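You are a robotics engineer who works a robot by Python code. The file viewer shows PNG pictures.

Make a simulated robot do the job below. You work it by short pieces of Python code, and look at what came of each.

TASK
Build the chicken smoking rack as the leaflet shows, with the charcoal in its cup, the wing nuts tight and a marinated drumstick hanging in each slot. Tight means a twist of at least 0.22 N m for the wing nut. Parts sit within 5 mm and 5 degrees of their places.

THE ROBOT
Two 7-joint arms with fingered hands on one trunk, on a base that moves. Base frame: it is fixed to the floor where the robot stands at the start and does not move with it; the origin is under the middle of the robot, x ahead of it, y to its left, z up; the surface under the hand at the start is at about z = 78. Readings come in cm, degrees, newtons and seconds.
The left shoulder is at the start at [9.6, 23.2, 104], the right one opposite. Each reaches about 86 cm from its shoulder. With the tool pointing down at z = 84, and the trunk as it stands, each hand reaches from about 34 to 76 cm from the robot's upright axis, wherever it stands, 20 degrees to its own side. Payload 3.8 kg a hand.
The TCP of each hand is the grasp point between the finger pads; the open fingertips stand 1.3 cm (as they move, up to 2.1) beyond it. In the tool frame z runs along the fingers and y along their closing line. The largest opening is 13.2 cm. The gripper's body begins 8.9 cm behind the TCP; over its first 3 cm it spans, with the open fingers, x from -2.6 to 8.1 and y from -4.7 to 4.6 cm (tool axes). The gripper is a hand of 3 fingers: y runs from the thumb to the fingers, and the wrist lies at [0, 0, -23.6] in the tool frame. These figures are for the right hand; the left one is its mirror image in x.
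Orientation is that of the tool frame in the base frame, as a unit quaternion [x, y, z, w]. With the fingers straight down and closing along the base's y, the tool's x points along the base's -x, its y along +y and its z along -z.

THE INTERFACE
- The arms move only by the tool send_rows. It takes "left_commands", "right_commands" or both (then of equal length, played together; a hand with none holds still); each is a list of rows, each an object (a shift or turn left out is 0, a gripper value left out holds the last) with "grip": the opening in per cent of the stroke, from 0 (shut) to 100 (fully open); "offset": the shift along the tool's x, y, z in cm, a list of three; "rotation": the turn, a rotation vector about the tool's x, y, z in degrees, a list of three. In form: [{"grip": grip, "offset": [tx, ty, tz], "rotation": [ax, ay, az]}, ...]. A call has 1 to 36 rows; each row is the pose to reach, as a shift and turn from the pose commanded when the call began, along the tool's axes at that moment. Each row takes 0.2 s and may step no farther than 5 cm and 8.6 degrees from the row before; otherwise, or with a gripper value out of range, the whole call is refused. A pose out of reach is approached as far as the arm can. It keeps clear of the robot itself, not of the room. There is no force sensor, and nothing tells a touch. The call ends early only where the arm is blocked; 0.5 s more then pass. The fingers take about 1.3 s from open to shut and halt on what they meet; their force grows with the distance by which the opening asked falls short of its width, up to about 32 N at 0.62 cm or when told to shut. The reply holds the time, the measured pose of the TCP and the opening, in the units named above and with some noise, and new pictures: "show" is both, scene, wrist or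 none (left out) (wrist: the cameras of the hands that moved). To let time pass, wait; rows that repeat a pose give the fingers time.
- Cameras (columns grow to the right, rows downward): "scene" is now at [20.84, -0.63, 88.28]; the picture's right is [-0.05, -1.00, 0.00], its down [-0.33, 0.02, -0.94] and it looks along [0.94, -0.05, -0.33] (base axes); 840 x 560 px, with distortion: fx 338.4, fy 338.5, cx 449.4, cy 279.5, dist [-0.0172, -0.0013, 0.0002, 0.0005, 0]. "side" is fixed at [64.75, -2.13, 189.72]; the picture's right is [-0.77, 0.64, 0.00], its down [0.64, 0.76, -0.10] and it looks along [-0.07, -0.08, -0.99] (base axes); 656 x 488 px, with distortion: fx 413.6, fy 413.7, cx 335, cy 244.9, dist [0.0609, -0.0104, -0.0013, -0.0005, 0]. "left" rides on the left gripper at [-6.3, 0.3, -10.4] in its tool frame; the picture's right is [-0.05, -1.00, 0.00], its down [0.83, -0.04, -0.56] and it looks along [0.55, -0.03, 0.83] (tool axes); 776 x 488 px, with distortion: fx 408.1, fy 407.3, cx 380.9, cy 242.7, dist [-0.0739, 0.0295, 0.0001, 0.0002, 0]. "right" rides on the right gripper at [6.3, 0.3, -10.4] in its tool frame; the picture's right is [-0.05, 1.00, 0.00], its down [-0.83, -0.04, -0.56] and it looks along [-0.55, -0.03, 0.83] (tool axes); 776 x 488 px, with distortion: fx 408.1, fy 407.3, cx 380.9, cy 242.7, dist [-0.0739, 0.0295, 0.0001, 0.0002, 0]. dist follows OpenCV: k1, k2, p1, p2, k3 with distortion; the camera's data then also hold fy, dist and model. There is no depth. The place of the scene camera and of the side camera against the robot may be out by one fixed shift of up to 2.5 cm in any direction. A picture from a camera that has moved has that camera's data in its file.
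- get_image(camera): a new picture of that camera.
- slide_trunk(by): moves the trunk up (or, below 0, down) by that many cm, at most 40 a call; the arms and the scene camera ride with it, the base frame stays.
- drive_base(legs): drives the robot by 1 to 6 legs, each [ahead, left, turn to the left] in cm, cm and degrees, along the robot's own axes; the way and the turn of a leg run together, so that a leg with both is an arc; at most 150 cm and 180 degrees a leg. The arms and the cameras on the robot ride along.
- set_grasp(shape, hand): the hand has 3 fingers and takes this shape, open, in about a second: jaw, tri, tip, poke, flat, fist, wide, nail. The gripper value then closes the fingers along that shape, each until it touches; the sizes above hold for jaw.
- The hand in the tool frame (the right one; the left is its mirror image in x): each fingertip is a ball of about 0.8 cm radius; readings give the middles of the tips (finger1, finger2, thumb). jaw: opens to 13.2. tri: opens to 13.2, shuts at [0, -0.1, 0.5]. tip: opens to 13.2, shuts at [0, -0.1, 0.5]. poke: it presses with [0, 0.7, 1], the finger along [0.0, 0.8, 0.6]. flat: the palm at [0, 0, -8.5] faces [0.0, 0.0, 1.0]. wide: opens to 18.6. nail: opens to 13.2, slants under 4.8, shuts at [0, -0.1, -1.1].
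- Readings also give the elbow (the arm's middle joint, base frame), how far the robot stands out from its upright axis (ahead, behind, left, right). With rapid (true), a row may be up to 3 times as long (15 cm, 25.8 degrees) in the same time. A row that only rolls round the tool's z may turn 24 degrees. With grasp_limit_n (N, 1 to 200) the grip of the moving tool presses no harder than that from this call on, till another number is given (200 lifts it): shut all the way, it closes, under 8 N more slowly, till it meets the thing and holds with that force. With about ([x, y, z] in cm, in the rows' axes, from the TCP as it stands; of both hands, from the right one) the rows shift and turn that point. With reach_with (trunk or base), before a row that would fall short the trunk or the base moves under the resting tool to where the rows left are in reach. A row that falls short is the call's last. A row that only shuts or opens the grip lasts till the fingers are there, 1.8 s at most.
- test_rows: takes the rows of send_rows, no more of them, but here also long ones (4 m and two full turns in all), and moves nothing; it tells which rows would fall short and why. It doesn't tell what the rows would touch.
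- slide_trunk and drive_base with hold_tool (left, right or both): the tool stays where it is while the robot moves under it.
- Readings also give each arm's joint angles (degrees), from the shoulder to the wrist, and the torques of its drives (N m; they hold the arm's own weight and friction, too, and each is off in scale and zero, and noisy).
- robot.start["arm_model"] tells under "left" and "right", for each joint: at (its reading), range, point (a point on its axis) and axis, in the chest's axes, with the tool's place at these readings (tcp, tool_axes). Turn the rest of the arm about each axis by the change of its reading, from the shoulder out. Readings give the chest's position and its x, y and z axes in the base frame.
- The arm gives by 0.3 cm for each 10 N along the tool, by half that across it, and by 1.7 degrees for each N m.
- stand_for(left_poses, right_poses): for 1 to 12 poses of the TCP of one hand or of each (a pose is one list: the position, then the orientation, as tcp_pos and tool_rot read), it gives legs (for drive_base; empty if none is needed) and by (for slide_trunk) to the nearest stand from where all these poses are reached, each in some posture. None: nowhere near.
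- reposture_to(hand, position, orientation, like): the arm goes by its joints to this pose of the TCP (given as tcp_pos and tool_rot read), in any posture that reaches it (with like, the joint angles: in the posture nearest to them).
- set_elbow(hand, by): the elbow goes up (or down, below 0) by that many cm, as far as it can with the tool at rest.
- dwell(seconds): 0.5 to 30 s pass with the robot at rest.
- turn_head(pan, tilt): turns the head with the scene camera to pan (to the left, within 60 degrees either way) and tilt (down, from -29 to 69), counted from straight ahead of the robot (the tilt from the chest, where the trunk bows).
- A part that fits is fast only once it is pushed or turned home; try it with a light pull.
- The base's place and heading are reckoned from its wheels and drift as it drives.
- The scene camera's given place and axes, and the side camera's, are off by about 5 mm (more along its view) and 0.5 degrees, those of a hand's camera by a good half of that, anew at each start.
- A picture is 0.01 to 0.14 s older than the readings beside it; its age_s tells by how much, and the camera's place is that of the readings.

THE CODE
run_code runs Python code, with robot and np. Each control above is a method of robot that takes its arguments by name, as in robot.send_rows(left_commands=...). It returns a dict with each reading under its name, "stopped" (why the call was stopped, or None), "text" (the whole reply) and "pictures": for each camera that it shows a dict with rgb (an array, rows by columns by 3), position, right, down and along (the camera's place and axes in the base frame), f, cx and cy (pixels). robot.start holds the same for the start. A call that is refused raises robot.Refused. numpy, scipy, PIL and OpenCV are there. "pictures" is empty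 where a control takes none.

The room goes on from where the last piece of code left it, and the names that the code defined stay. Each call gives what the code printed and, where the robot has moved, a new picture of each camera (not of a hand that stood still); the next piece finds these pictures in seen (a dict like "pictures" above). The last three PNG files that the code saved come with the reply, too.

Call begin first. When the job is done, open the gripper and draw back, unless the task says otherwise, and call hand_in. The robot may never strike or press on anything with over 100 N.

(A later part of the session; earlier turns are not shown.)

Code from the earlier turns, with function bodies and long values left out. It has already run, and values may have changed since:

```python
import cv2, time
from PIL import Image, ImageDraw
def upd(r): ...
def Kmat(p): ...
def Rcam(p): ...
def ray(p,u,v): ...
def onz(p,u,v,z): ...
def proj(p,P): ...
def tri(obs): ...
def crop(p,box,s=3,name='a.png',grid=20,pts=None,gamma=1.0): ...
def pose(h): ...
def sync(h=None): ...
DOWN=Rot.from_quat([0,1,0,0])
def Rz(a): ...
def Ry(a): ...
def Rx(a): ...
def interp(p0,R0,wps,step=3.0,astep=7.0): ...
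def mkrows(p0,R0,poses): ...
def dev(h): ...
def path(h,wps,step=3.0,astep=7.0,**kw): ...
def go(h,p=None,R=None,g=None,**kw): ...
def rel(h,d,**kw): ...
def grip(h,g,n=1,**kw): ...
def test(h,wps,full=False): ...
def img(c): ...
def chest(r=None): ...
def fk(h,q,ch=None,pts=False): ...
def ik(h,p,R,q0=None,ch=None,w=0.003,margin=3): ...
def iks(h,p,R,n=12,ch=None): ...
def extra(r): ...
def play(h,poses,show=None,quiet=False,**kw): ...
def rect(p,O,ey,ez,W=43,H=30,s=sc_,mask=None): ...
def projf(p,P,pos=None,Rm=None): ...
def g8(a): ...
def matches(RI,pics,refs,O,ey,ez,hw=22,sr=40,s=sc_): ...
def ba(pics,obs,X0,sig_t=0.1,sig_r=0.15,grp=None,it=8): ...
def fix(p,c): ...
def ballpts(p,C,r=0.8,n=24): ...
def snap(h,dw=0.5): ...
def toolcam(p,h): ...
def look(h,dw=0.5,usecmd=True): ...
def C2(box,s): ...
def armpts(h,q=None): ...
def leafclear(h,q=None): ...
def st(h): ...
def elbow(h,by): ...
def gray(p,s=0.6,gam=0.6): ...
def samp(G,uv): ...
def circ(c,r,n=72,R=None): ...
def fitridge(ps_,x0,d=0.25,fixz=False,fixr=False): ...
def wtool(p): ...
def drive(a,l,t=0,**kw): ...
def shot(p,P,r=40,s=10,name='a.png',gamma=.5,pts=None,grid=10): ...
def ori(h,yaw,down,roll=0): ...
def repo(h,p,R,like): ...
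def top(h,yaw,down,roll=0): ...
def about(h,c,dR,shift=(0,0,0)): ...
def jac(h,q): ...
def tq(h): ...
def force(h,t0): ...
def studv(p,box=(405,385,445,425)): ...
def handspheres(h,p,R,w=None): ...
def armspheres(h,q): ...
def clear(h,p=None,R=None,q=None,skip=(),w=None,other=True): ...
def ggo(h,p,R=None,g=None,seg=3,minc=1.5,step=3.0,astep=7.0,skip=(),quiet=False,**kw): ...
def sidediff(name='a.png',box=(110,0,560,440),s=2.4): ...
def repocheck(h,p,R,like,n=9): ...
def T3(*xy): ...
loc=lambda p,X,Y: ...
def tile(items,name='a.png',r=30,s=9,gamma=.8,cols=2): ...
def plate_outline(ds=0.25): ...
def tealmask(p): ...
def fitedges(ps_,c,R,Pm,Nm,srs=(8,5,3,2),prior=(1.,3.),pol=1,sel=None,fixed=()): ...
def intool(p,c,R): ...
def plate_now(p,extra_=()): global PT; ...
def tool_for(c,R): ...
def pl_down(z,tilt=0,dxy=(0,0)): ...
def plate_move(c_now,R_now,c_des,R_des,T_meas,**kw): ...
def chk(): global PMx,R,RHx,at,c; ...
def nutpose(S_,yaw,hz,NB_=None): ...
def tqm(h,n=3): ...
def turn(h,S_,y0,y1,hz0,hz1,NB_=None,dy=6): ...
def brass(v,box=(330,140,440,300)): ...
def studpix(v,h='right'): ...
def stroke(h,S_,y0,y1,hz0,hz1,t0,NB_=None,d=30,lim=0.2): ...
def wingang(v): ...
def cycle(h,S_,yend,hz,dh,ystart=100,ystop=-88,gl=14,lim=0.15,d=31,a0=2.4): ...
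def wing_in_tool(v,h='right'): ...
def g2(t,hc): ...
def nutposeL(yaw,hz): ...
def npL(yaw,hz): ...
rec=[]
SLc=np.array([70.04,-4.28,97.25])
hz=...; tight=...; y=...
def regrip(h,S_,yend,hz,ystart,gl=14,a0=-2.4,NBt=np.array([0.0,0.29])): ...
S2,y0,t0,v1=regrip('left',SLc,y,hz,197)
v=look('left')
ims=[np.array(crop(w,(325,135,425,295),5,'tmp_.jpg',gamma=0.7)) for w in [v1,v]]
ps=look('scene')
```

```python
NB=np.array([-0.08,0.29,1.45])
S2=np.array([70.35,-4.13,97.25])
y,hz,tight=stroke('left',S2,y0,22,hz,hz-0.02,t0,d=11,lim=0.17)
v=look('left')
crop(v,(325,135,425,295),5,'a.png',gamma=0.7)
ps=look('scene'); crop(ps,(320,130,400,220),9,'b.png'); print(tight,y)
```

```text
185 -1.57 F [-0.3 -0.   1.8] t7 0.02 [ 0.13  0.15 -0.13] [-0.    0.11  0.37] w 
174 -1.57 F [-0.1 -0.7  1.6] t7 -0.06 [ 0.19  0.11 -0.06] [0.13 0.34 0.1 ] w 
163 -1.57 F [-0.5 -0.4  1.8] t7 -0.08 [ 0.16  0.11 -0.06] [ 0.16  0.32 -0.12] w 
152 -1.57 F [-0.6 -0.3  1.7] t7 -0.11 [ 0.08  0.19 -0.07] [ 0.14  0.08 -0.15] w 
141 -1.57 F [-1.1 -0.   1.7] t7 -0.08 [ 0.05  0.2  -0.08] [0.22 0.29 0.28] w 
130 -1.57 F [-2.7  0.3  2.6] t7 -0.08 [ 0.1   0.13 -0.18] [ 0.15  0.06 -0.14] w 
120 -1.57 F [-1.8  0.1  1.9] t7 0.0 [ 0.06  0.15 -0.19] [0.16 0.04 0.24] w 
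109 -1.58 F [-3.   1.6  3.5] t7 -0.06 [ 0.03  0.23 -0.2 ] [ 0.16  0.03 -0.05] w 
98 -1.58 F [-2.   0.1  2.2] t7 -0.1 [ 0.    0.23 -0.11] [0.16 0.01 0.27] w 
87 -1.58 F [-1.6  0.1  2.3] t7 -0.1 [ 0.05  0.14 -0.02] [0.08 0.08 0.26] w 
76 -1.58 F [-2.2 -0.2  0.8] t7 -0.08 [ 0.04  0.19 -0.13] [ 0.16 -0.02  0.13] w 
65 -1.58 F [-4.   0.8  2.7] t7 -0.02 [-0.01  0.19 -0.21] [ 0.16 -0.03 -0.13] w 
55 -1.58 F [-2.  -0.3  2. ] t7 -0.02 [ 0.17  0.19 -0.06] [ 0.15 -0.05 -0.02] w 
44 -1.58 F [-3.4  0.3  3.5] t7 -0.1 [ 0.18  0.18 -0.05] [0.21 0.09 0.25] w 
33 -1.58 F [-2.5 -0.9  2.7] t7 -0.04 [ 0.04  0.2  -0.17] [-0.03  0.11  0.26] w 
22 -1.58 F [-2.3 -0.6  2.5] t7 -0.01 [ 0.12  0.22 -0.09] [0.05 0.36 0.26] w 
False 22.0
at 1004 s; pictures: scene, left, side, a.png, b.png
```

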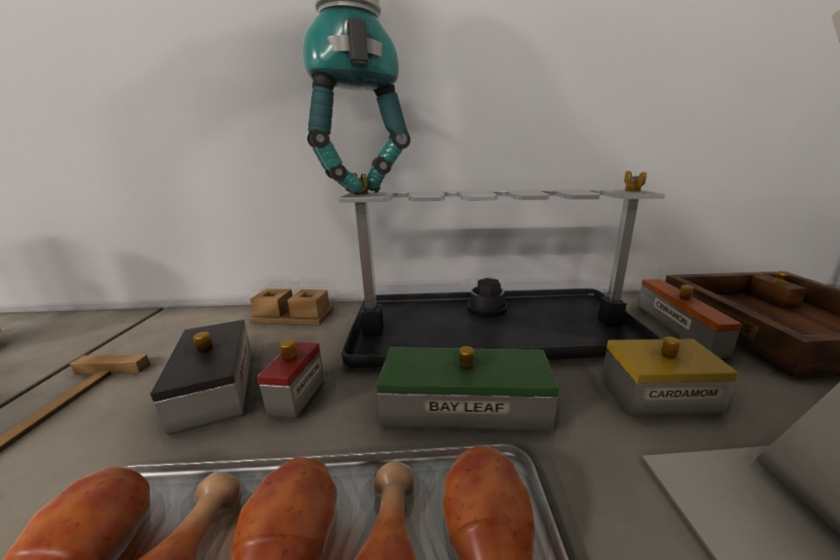

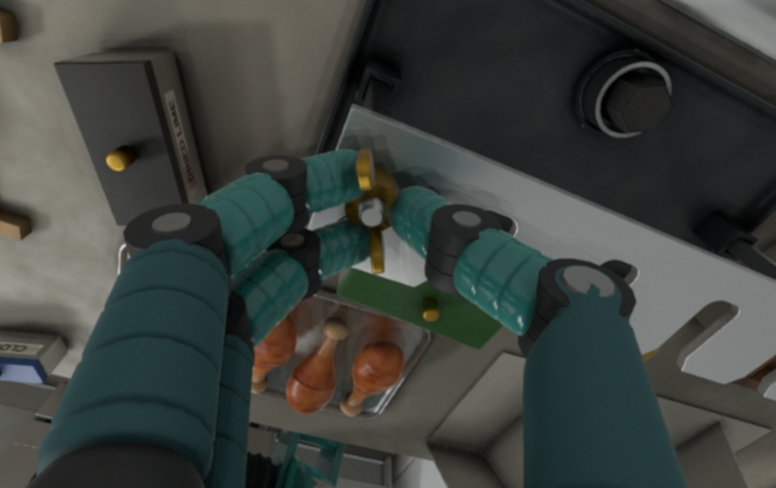

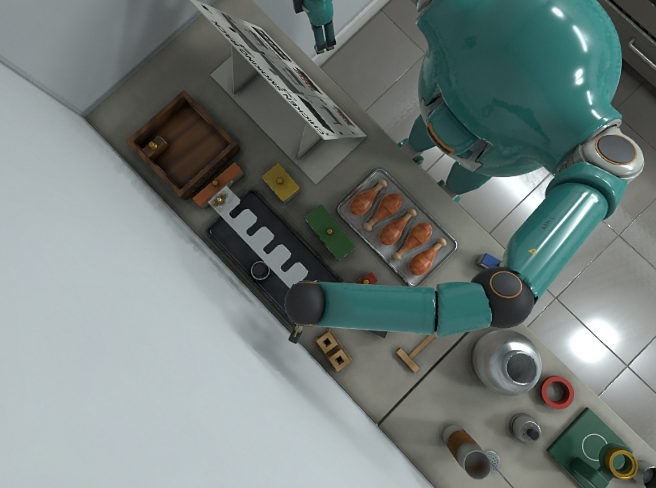

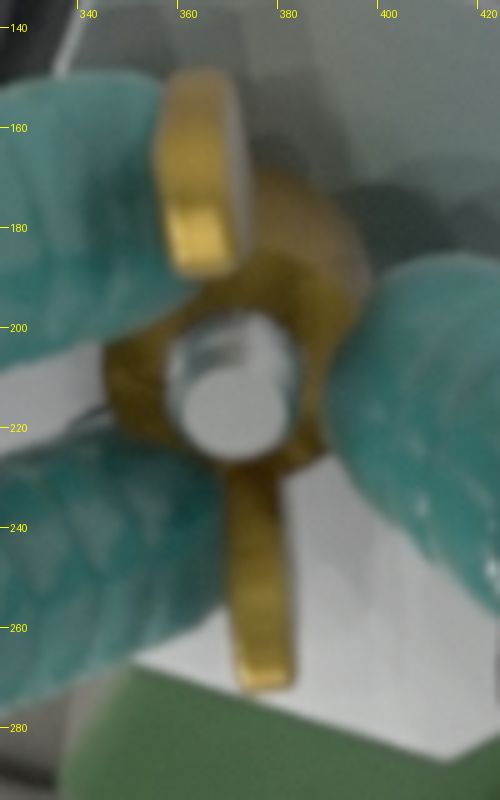

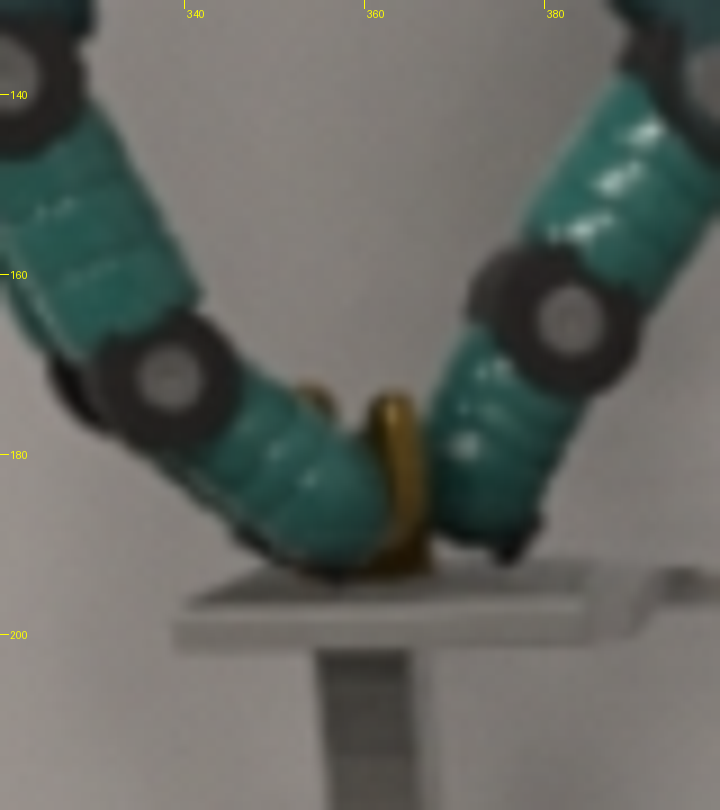

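```python
hz=-1.64
S2,y0,t0,v1=regrip('left',S2,y,hz,208,gl=22)
S2=np.array([70.35,-4.13,97.25])*0.5+S2*0.5; print(S2,y0,t0)
y,hz,tight=stroke('left',S2,y0,22,hz,hz,t0,d=7,lim=0.2)
v=look('left')
crop(v,(325,135,425,295),5,'a.png',gamma=0.7)
ps=look('scene'); crop(ps,(320,130,400,220),9,'b.png'); print(tight,y)
```

```text
stud world [70.47 -3.98 96.9 ] in tool [0.   0.3  0.18] wing 2.2 z 97.08
stud world [70.45 -4.01 96.9 ] in tool [-0.09  0.3   0.08] wing 1.1 z 96.98
stud world [70.46 -4.07 96.9 ] in tool [0.02 0.29 0.04] wing 4.2 z 96.94
[1018.4] left p=[70.25 -3.66 96.8 ] dev=[ 0.07  0.25 -0.26] drot=[-0.08  0.21  0.31] w=1.1 q=[136.4, 33.7, -129.9, 61.6, -37.2, 69.4, 164.8] el=[45.64, 10.62, 129.08] lc=32.9  
[70.33 -4.16 97.25] 220.79794346699347 [13.72  5.58  1.93 -4.45 -0.01 -0.01 -0.01]
214 -1.64 F [ 1.1 -2.2  0.6] t7 -0.12 [ 0.03  0.31 -0.06] [0.04 0.25 0.49] w 
207 -1.64 F [ 1.4 -2.3  0.9] t7 -0.14 [-0.02  0.28 -0.19] [-0.16  0.2   0.59] w 
199 -1.64 F [ 1.4 -3.6  0.2] t7 -0.14 [ 0.1   0.32 -0.1 ] [-0.13  0.09  0.54] w 
192 -1.64 F [ 0.  -3.9  1.1] t7 -0.18 [ 0.1   0.33 -0.1 ] [0.09 0.24 0.46] w 
185 -1.64 F [ 0.2 -4.   0.6] t7 -0.16 [ 0.01  0.32 -0.17] [0.22 0.13 0.55] w 
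178 -1.64 F [ 0.3 -5.7 -0.3] t7 -0.18 [ 0.01  0.34 -0.17] [0.12 0.11 0.66] w 
171 -1.64 F [ 0.7 -6.  -1. ] t7 -0.2 [ 0.2   0.38 -0.13] [ 0.34 -0.03  0.3 ] w 
True 171.0984576002451
at 1025 s; pictures: scene, left, side, a.png, b.png
```

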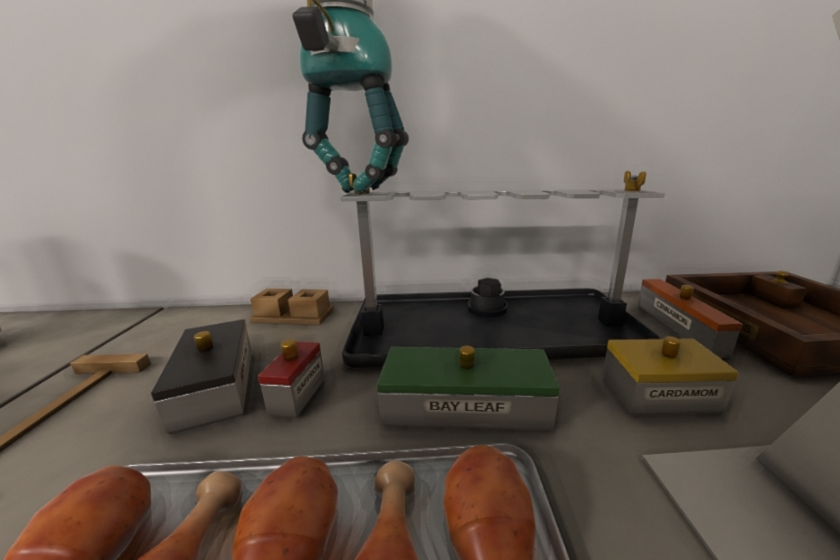

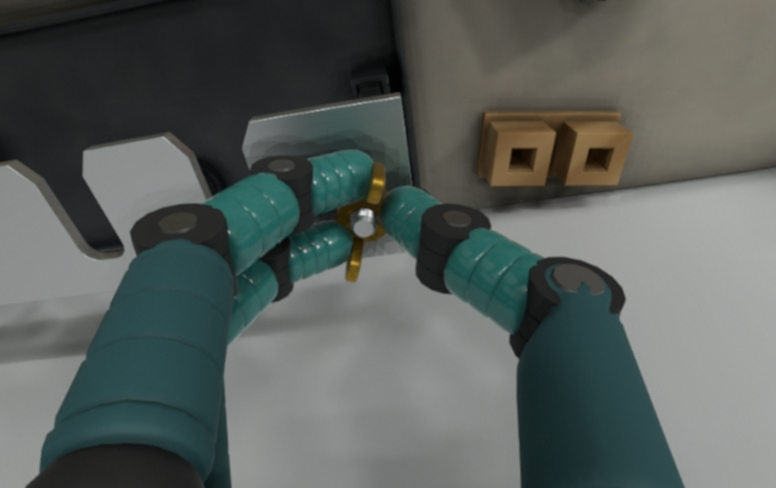

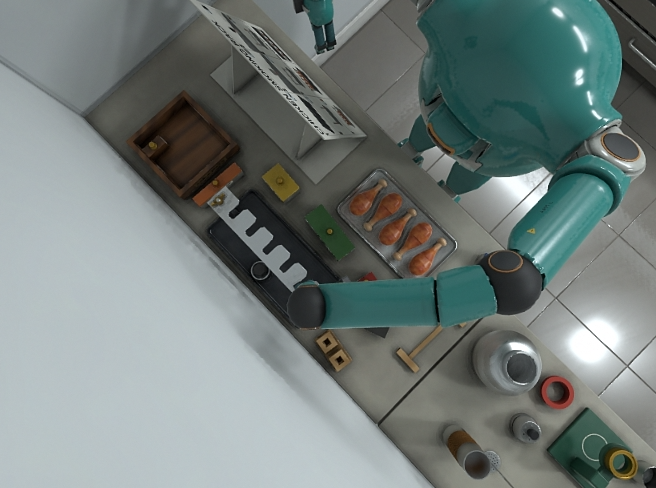

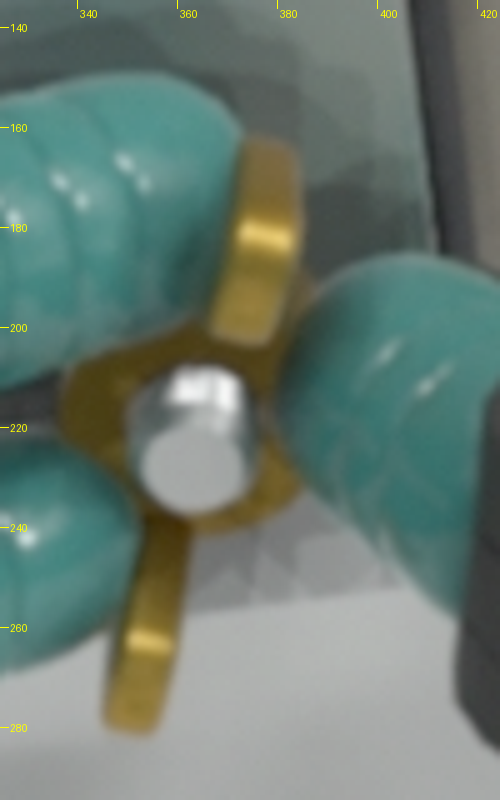

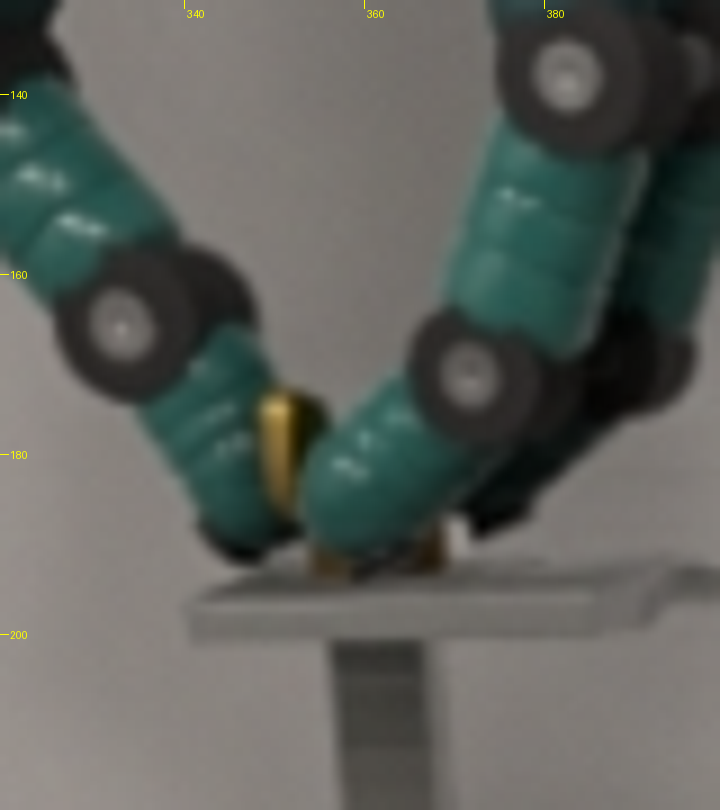

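```python
xt=onz(toolcam(v,'left'),362,218.5,0.3); print(xt, v['tool'][0]+v['tool'][1].apply(xt))
NB=np.array([xt[0],xt[1],1.45]); S2=np.array([70.35,-4.18,97.25])
go('left',*nutpose(S2,y,hz)); t=tqm('left',2); print(force('left',t0).round(1),(t-t0).round(2))
grip('left',0,n=3,grasp_limit_n=32); t=tqm('left',2); print(force('left',t0).round(1),(t-t0).round(2))
vs=[]
for k in range(16):
    turn('left',S2,y,y-5,hz,hz); y-=5
    t=tqm('left',2); v=look('left'); vs.append(v); print(round(y),'t7',round(t[6]-t0[6],3),'F',force('left',t0).round(1),'lag',round(wing_in_tool(v),1),dev('left'))
    if abs(t[6]-t0[6])>0.38: break
ims=[np.array(crop(w,(325,135,425,295),5,'tmp_.jpg',gamma=0.7)) for w in [vs[0],vs[-1]]]
Image.fromarray(np.hstack(ims)).save('a.png')
ps=look('scene'); crop(ps,(320,130,400,220),9,'b.png')
```

```text
[0.17 0.55 0.3 ] [70.73 -4.15 96.62]
[1025.1] left p=[70.39 -3.35 96.94] dev=[ 0.12  0.26 -0.12] drot=[ 0.23 -0.02  0.3 ] w=0.97 q=[132.8, 36.4, -120.9, 61.7, -46.4, 72.7, 118.8] el=[45.93, 12.38, 127.59] lc=33.1  
[-1.1 -2.  -0.3] [ 0.14 -1.33  0.87  0.62  0.06 -0.02 -0.2 ]
[1026.7] left p=[70.37 -3.3  96.93] dev=[ 0.1   0.31 -0.13] drot=[0.24 0.1  0.3 ] w=0.86 q=[132.7, 36.4, -120.9, 61.7, -46.4, 72.7, 118.8] el=[46.08, 12.62, 127.66] lc=33.1  
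[-1.3 -2.8  0.4] [ 0.54 -1.26  1.1   0.89  0.29 -0.2  -0.22]
166 t7 -0.225 F [-1.2 -3.5 -0. ] lag -16.7 (array([ 0.06,  0.3 , -0.13]), array([ 0.23, -0.03,  0.69]))
161 t7 -0.235 F [-1.2 -3.8 -0.3] lag -16.2 (array([ 0.02,  0.26, -0.18]), array([0.02, 0.11, 0.37]))
156 t7 -0.25 F [-1.4 -3.7 -0.2] lag -15.5 (array([ 0.  ,  0.25, -0.18]), array([ 0.22, -0.05,  0.58]))
151 t7 -0.285 F [-2.1 -4.1 -0.4] lag -15.0 (array([-0.05,  0.25, -0.18]), array([0.25, 0.05, 0.77]))
146 t7 -0.3 F [-2.3 -3.5 -0.3] lag -14.7 (array([ 0.13,  0.36, -0.15]), array([ 0.22, -0.07,  0.55]))
141 t7 -0.345 F [-2.3 -4.1 -0.2] lag -13.9 (array([ 0.1 ,  0.35, -0.15]), array([0.25, 0.03, 0.47]))
136 t7 -0.35 F [-2.4 -3.8  0.3] lag -13.2 (array([ 0.01,  0.24, -0.09]), array([ 0.21, -0.09,  0.83]))
131 t7 -0.355 F [-2.1 -4.1 -1.4] lag -12.6 (array([ 0.01,  0.23, -0.11]), array([ 0.1 , -0.05,  0.85]))
126 t7 -0.385 F [-2.2 -3.8 -1. ] lag -11.8 (array([ 0.23,  0.23, -0.03]), array([ 0.1 , -0.05,  0.77]))
at 1047 s; pictures: scene, left, side, a.png, b.png
```

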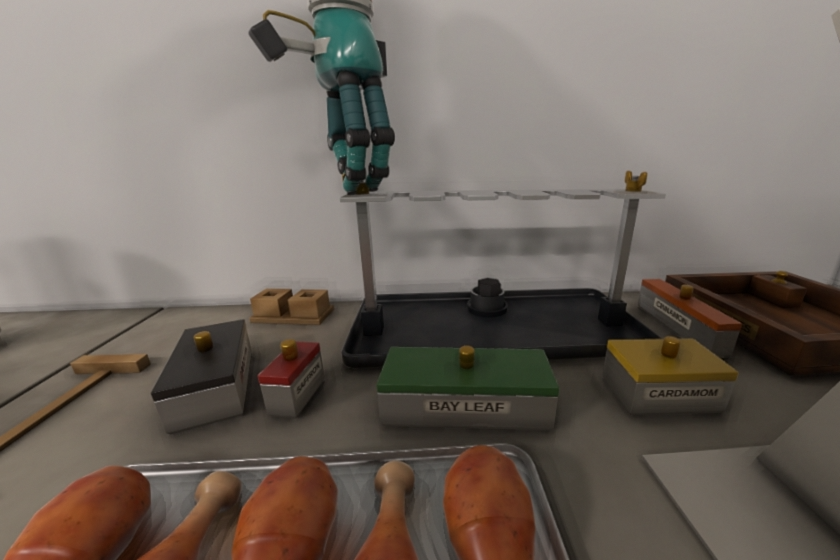

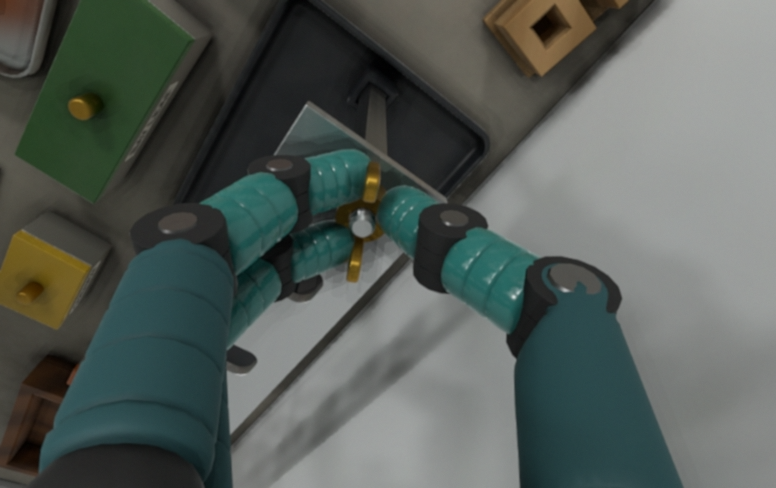

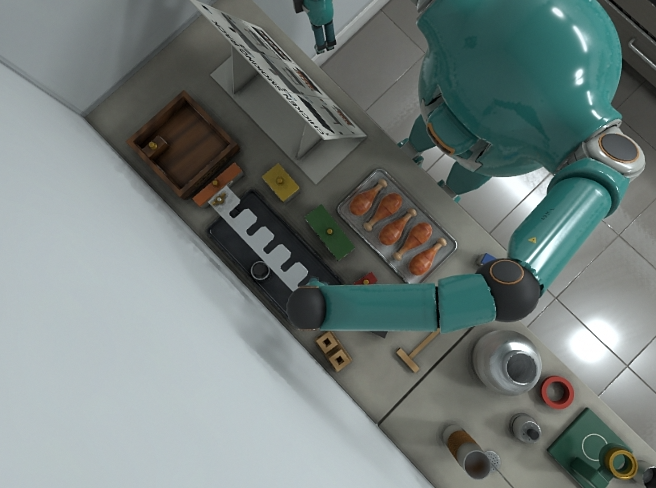

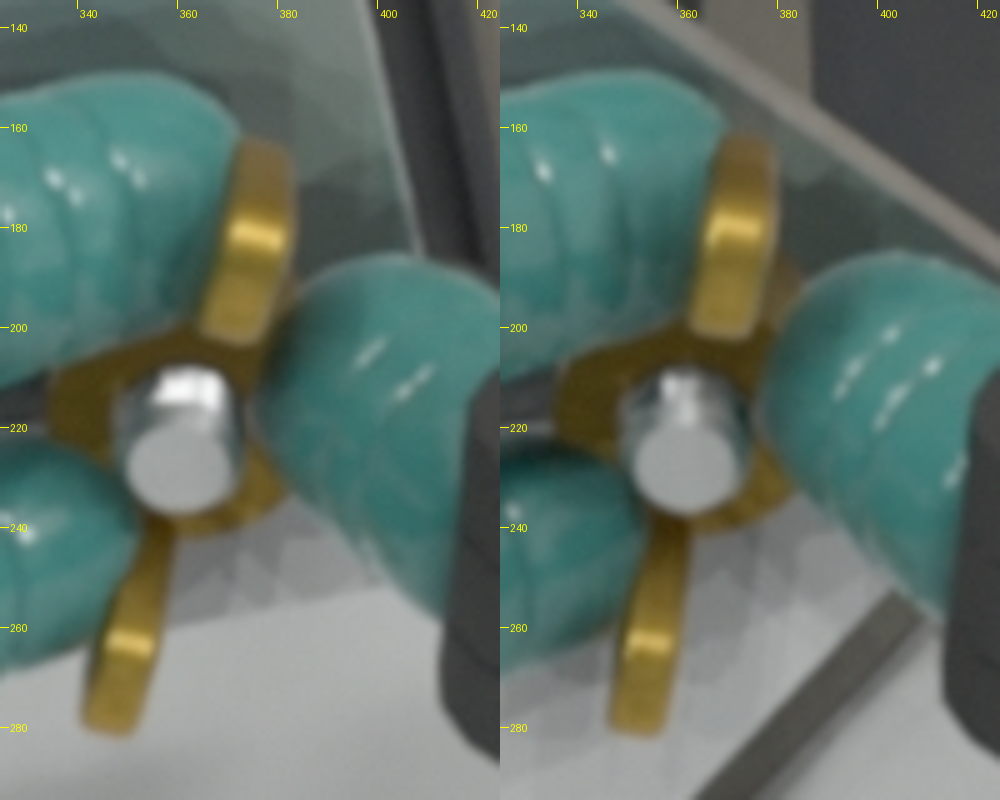

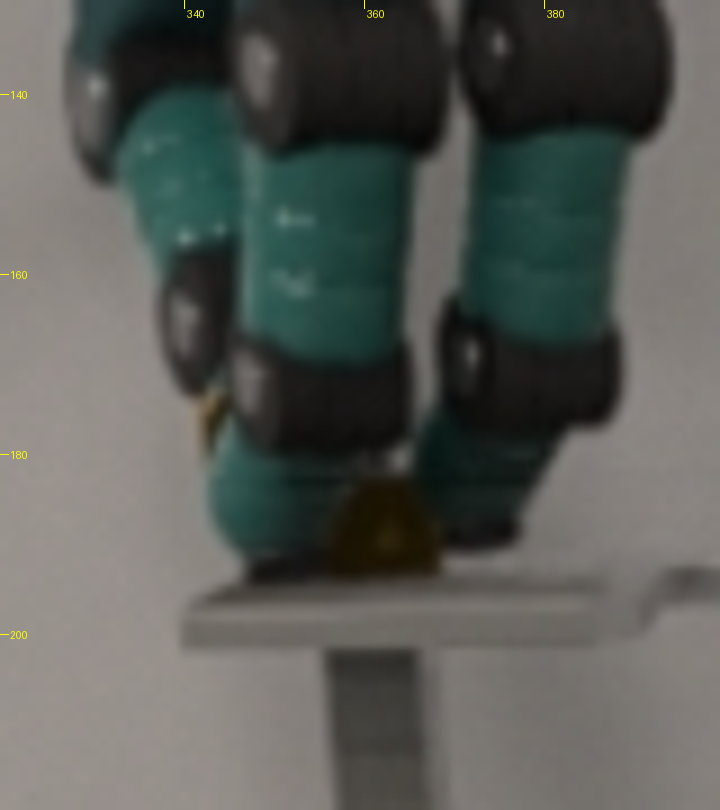

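```python
for k in range(2):
    turn('left',S2,y,y-4,hz,hz); y-=4
    t=tqm('left',3); v=look('left'); print(round(y),'t7',round(t[6]-t0[6],3),'F',force('left',t0).round(1),'lag',round(wing_in_tool(v),1),dev('left'))
turn('left',S2,y,y+2,hz,hz); y+=2
grip('left',42); print(tqm('left',3)-t0)
v=look('left')
rel('left',[0,0,5],step=1.5)
v2=look('left')
crop(v,(300,120,470,310),5,'a.png',gamma=0.7)
ps=look('scene'); crop(ps,(310,140,710,360),2.5,'b.png')
```

```text
122 t7 -0.438 F [-2.7 -3.6  0.4] lag -11.1 (array([ 0.22,  0.23, -0.02]), array([-0.  , -0.  ,  0.52]))
118 t7 -0.435 F [-2.5 -4.4 -0.7] lag -10.2 (array([ 0.21,  0.33, -0.1 ]), array([ 0.2 , -0.12,  0.88]))
[1054.5] left p=[70.89 -3.66 96.93] dev=[ 0.15  0.1  -0.13] drot=[-0.   -0.    0.16] w=5.62 q=[130.1, 37.3, -114.2, 59.9, -52.0, 76.0, 69.2] el=[46.63, 12.83, 126.25] lc=33.3  
[-0.17 -0.28  0.61  0.76 -0.08  0.    0.02]
[1057.8] left p=[ 70.68  -3.68 101.95] dev=[-0.06  0.08 -0.11] drot=[ 0.1  -0.06  0.16] w=5.58 q=[133.5, 37.6, -112.6, 56.9, -50.8, 81.9, 67.9] el=[45.84, 12.54, 128.05] lc=35.1
at 1059 s; pictures: scene, left, side, a.png, b.png
```

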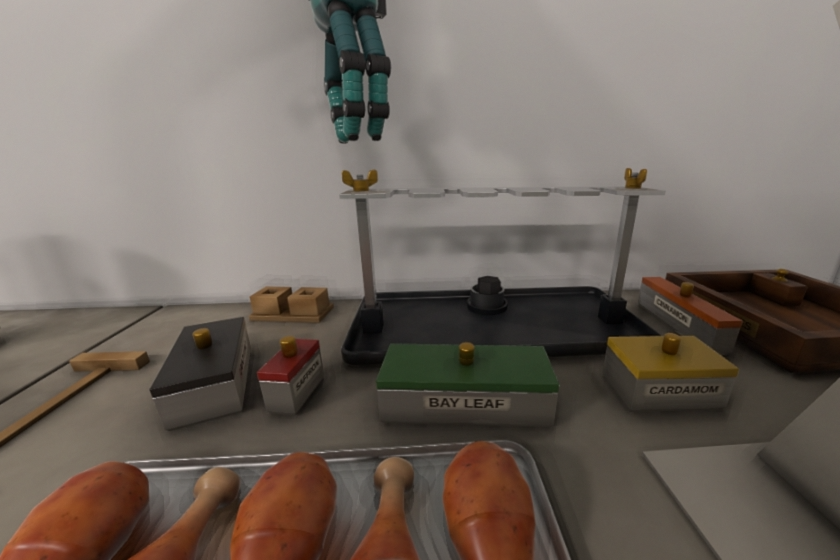

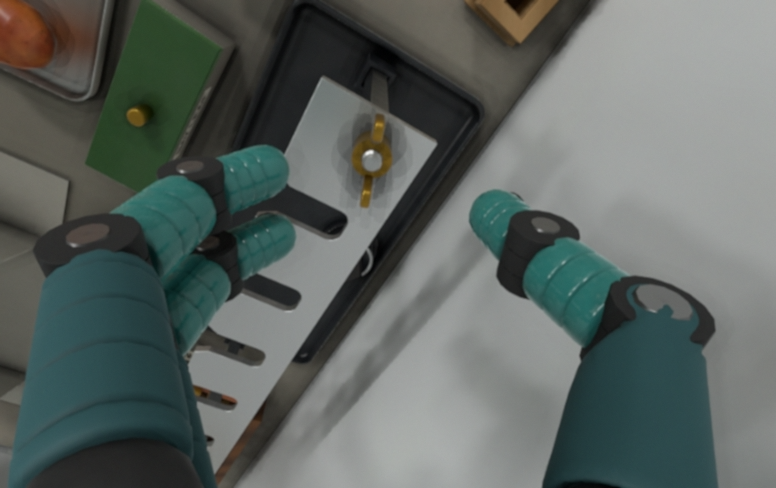

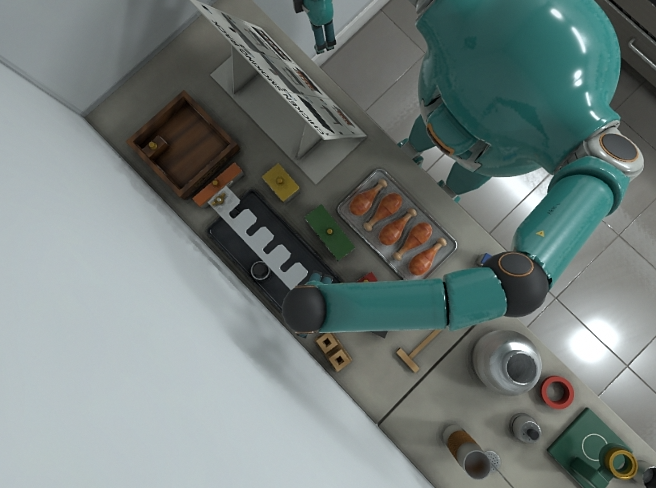

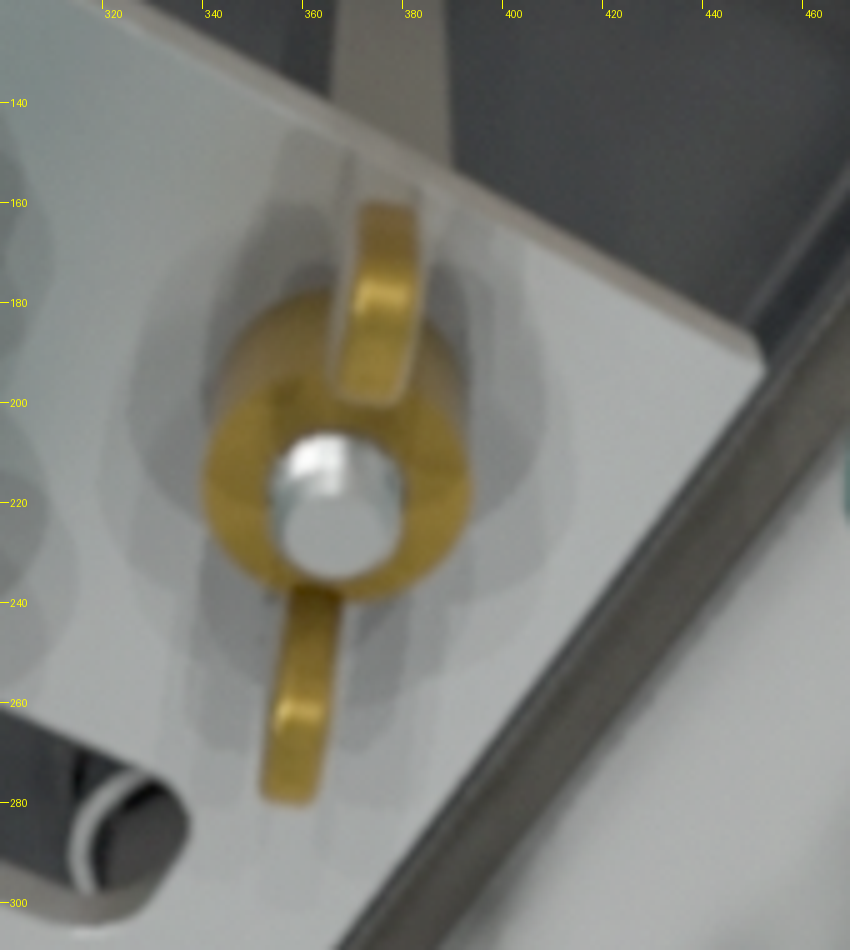

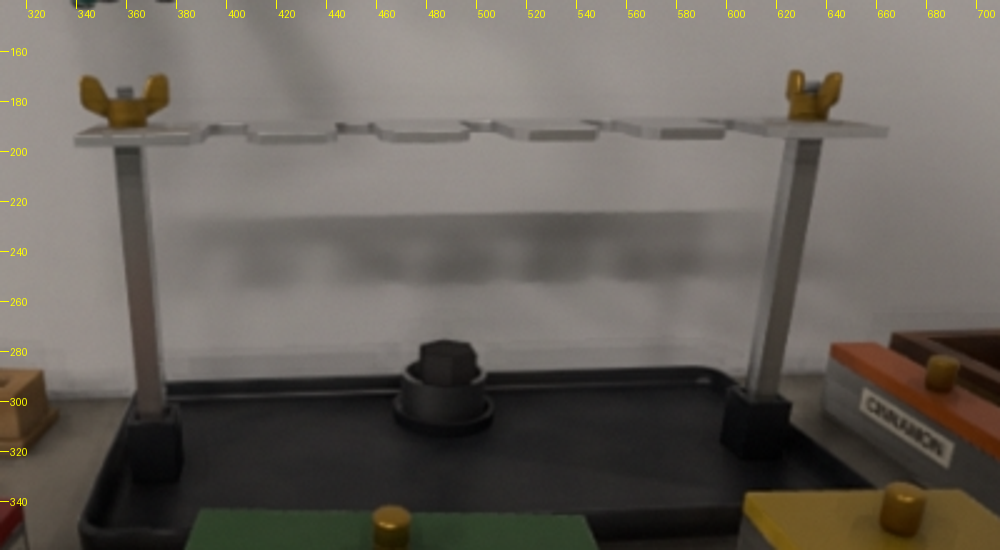

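```python
ggo('left',np.array([56,-5,104.]),Rz(90)*DOWN,g=80,skip=('clutter',))
drive(-12,0)
D=[]
for P,yaw in [((45,-10,96),90),((45,2,96),90),((41,-4,94),160)]:
    ggo('left',np.array(P,float),Rz(yaw)*DOWN,skip=('clutter',)); D.append(look('left',1.0))
for v,n in zip(D,'abc'): crop(v,(0,0,776,488),1.5,n+'.png',grid=50)
```

```text
[1062.1] left p=[ 56.2   -4.88 103.84] dev=[ 0.2   0.12 -0.16] drot=[0.16 0.32 0.  ] w=10.45 q=[142.0, 52.8, -107.8, 98.6, -55.5, 74.9, 63.3] el=[41.29, 19.91, 133.71] lc=29.2  
     min clearance (4.4, 'postL')
base [-2.6, -12.47, -0.8] None {}
[1065.1] left p=[ 45.31 -10.08  95.64] dev=[ 0.31 -0.08 -0.36] drot=[ 0.32  0.32 -0.16] w=10.45 q=[134.5, 41.8, -108.8, 93.9, -60.2, 67.0, 67.8] el=[32.88, 14.59, 129.92] lc=18.6  
     min clearance (13.1, 'leaflet')
[1067.9] left p=[45.4   1.8  95.88] dev=[ 0.4  -0.2  -0.12] drot=[ 0.24  0.24 -0.16] w=10.45 q=[134.0, 60.2, -113.0, 104.4, -64.6, 67.1, 59.8] el=[29.45, 24.47, 130.24] lc=28.8  
     min clearance (14.4, 'plate')
[1072.6] left p=[41.5  -3.99 93.79] dev=[ 0.5   0.01 -0.21] drot=[0.19 0.43 0.19] w=10.45 q=[142.9, 49.1, -123.1, 109.5, -58.4, 54.7, 137.5] el=[29.83, 18.43, 133.4] lc=23.0  
     min clearance (15.4, 'plate')
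at 1074 s; pictures: scene, right, left, side, a.png, b.png, c.png
```

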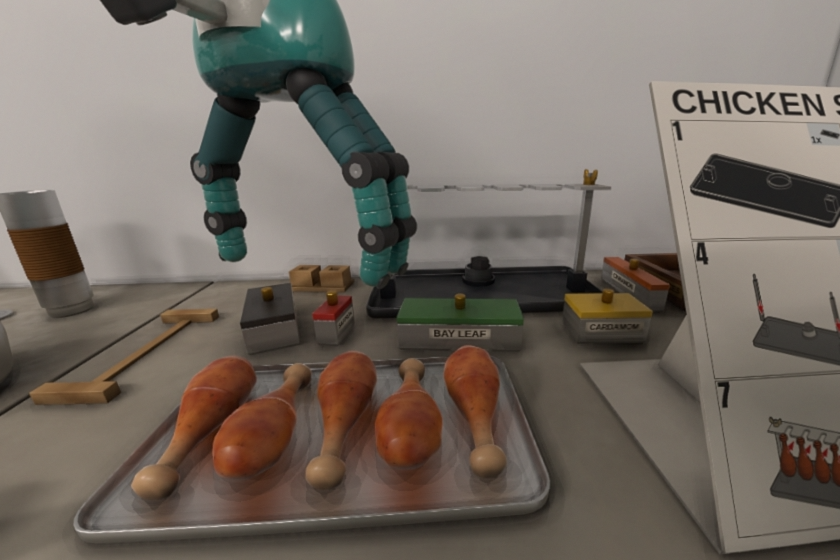

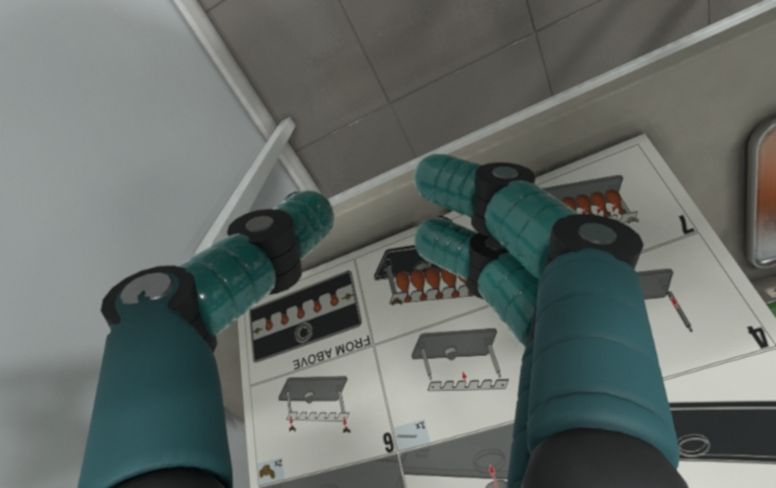

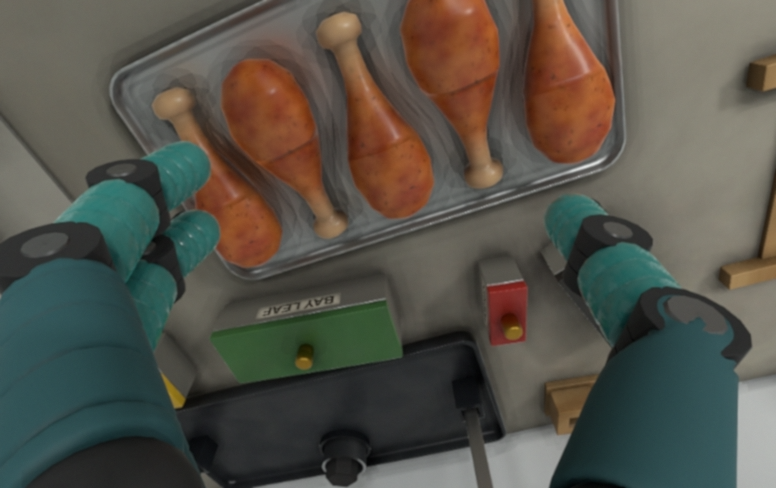

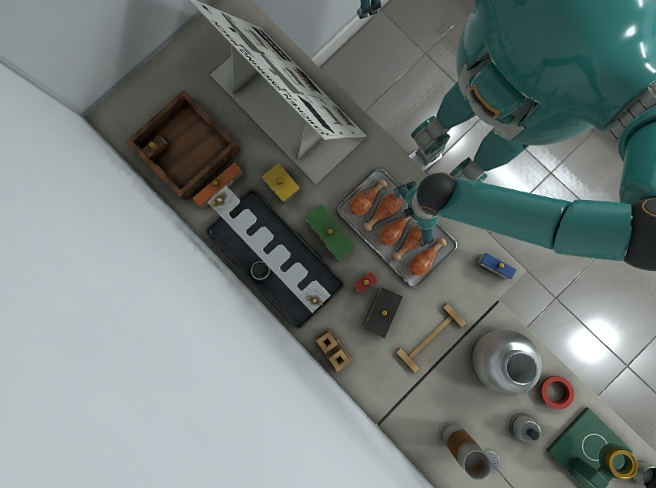

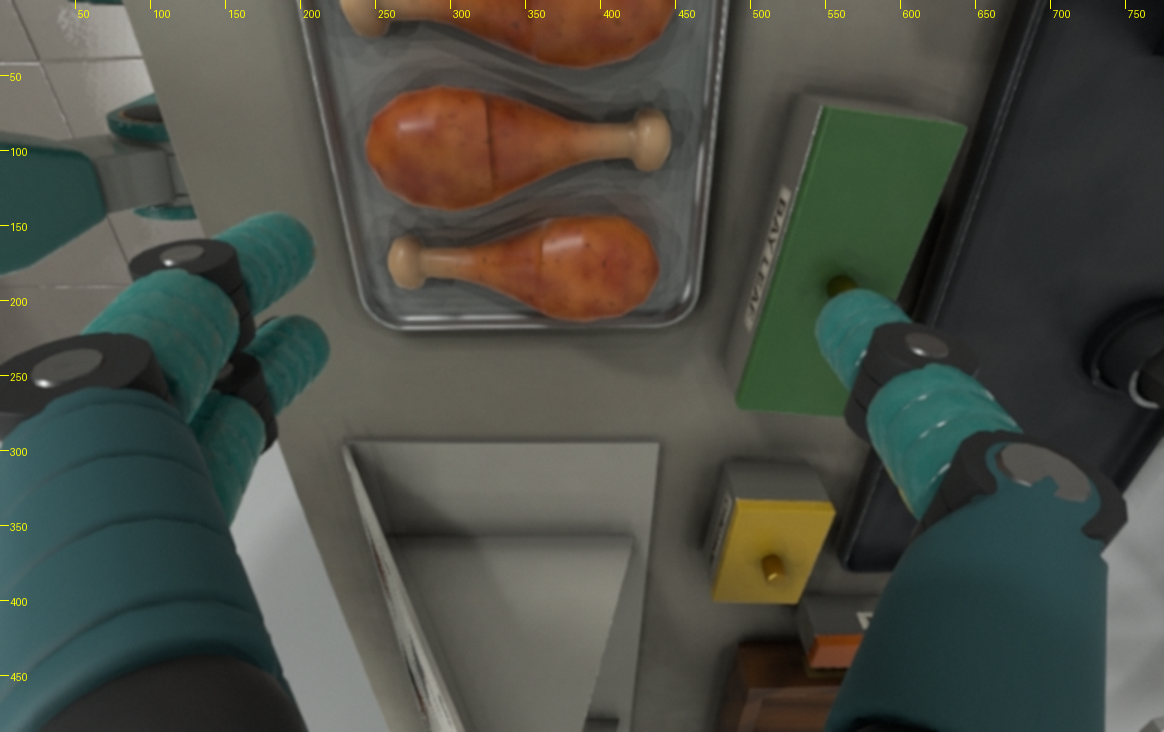

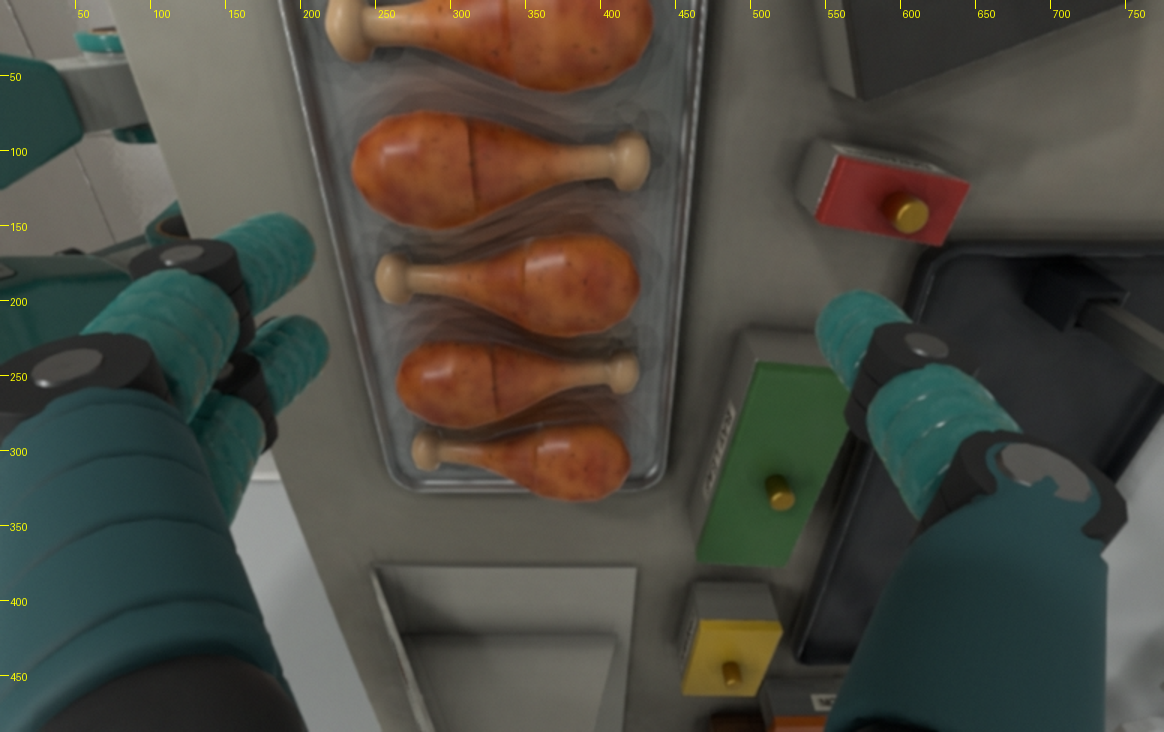

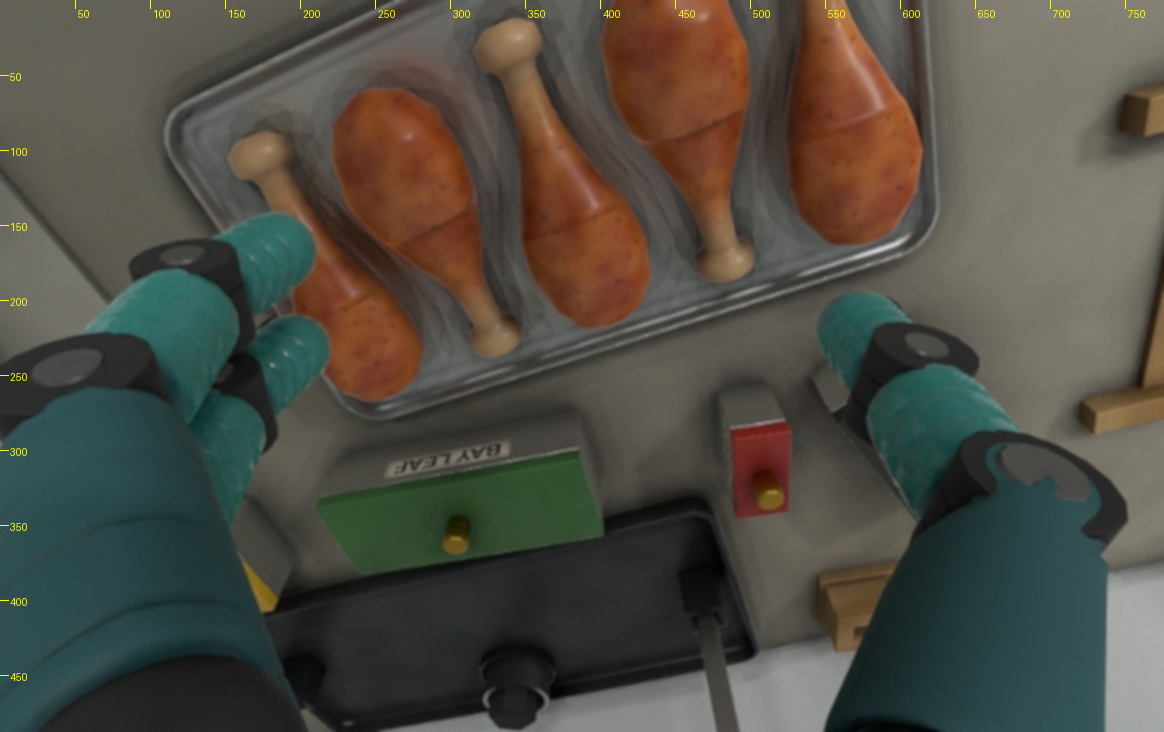

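```python
def P15(v,X,Y): return (v,X/1.5-.5,Y/1.5-.5)
K={}
K[5]=tri([P15(D[0],406,262),P15(D[1],427,450),P15(D[2],260,156)]); K[4]=tri([P15(D[0],652,140),P15(D[1],624,373),P15(D[2],496,337)])
K[3]=tri([P15(D[1],394,278),P15(D[2],509,46)]); K[2]=tri([P15(D[1],631,162),P15(D[2],727,261)])
print(K)
M={5:tri([P15(D[0],592,268),P15(D[1],580,462)]),4:tri([P15(D[0],440,147),P15(D[1],452,383)])}; print(M)
def rect(v,O,ex,ey,xr,yr,s=60):
    xs=np.arange(xr[0],xr[1],1/s); ys=np.arange(yr[1],yr[0],-1/s); XX,YY=np.meshgrid(xs,ys)
    uv=projf(v,O+XX.reshape(-1,1)*ex+YY.reshape(-1,1)*ey).astype(np.float32)
    im=cv2.remap(v['rgb'],uv[:,0].reshape(XX.shape),uv[:,1].reshape(XX.shape),cv2.INTER_CUBIC)
    im=Image.fromarray(im); d=ImageDraw.Draw(im)
    for x in range(int(np.ceil(xr[0])),int(xr[1])+1):
        d.text(((x-xr[0])*s+2,2),str(x),fill=(255,255,0))
        for y_ in range(int(np.ceil(yr[0])),int(yr[1])+1):
            X=(x-xr[0])*s;Y=(yr[1]-y_)*s; d.line([(X-3,Y),(X+3,Y)],fill=(0,255,255)); d.line([(X,Y-3),(X,Y+3)],fill=(0,255,255))
    return np.array(im)
ims=[]
for k,v in [(4,D[0]),(5,D[0])]:
    O=K[k][0]; ex=M[k][0]-O; ex/=np.linalg.norm(ex); c=O+5*ex-v['position']; ey=np.cross(ex,c); ey/=np.linalg.norm(ey); print(ex)
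    ims.append(rect(v,O,ex,ey,(-2,13),(-3,3),70))
Image.fromarray(np.vstack(ims)).save('a.png')
```

```text
{5: (array([ 37.72, -16.1 ,  79.76]), [0.06, 0.05, 0.05]), 4: (array([ 48.66, -10.  ,  79.71]), [0.09, 0.1, 0.08]), 3: (array([37.02, -5.15, 79.6 ]), [0.03, 0.03]), 2: (array([47.97,  1.05, 79.64]), [0.05, 0.05])}
{5: (array([ 46.56, -15.43,  80.93]), [0.12, 0.12]), 4: (array([ 39.82, -10.34,  80.92]), [0.04, 0.04])}
[-0.99 -0.04  0.13]
[0.99 0.07 0.13]
at 1074 s; pictures: a.png
```

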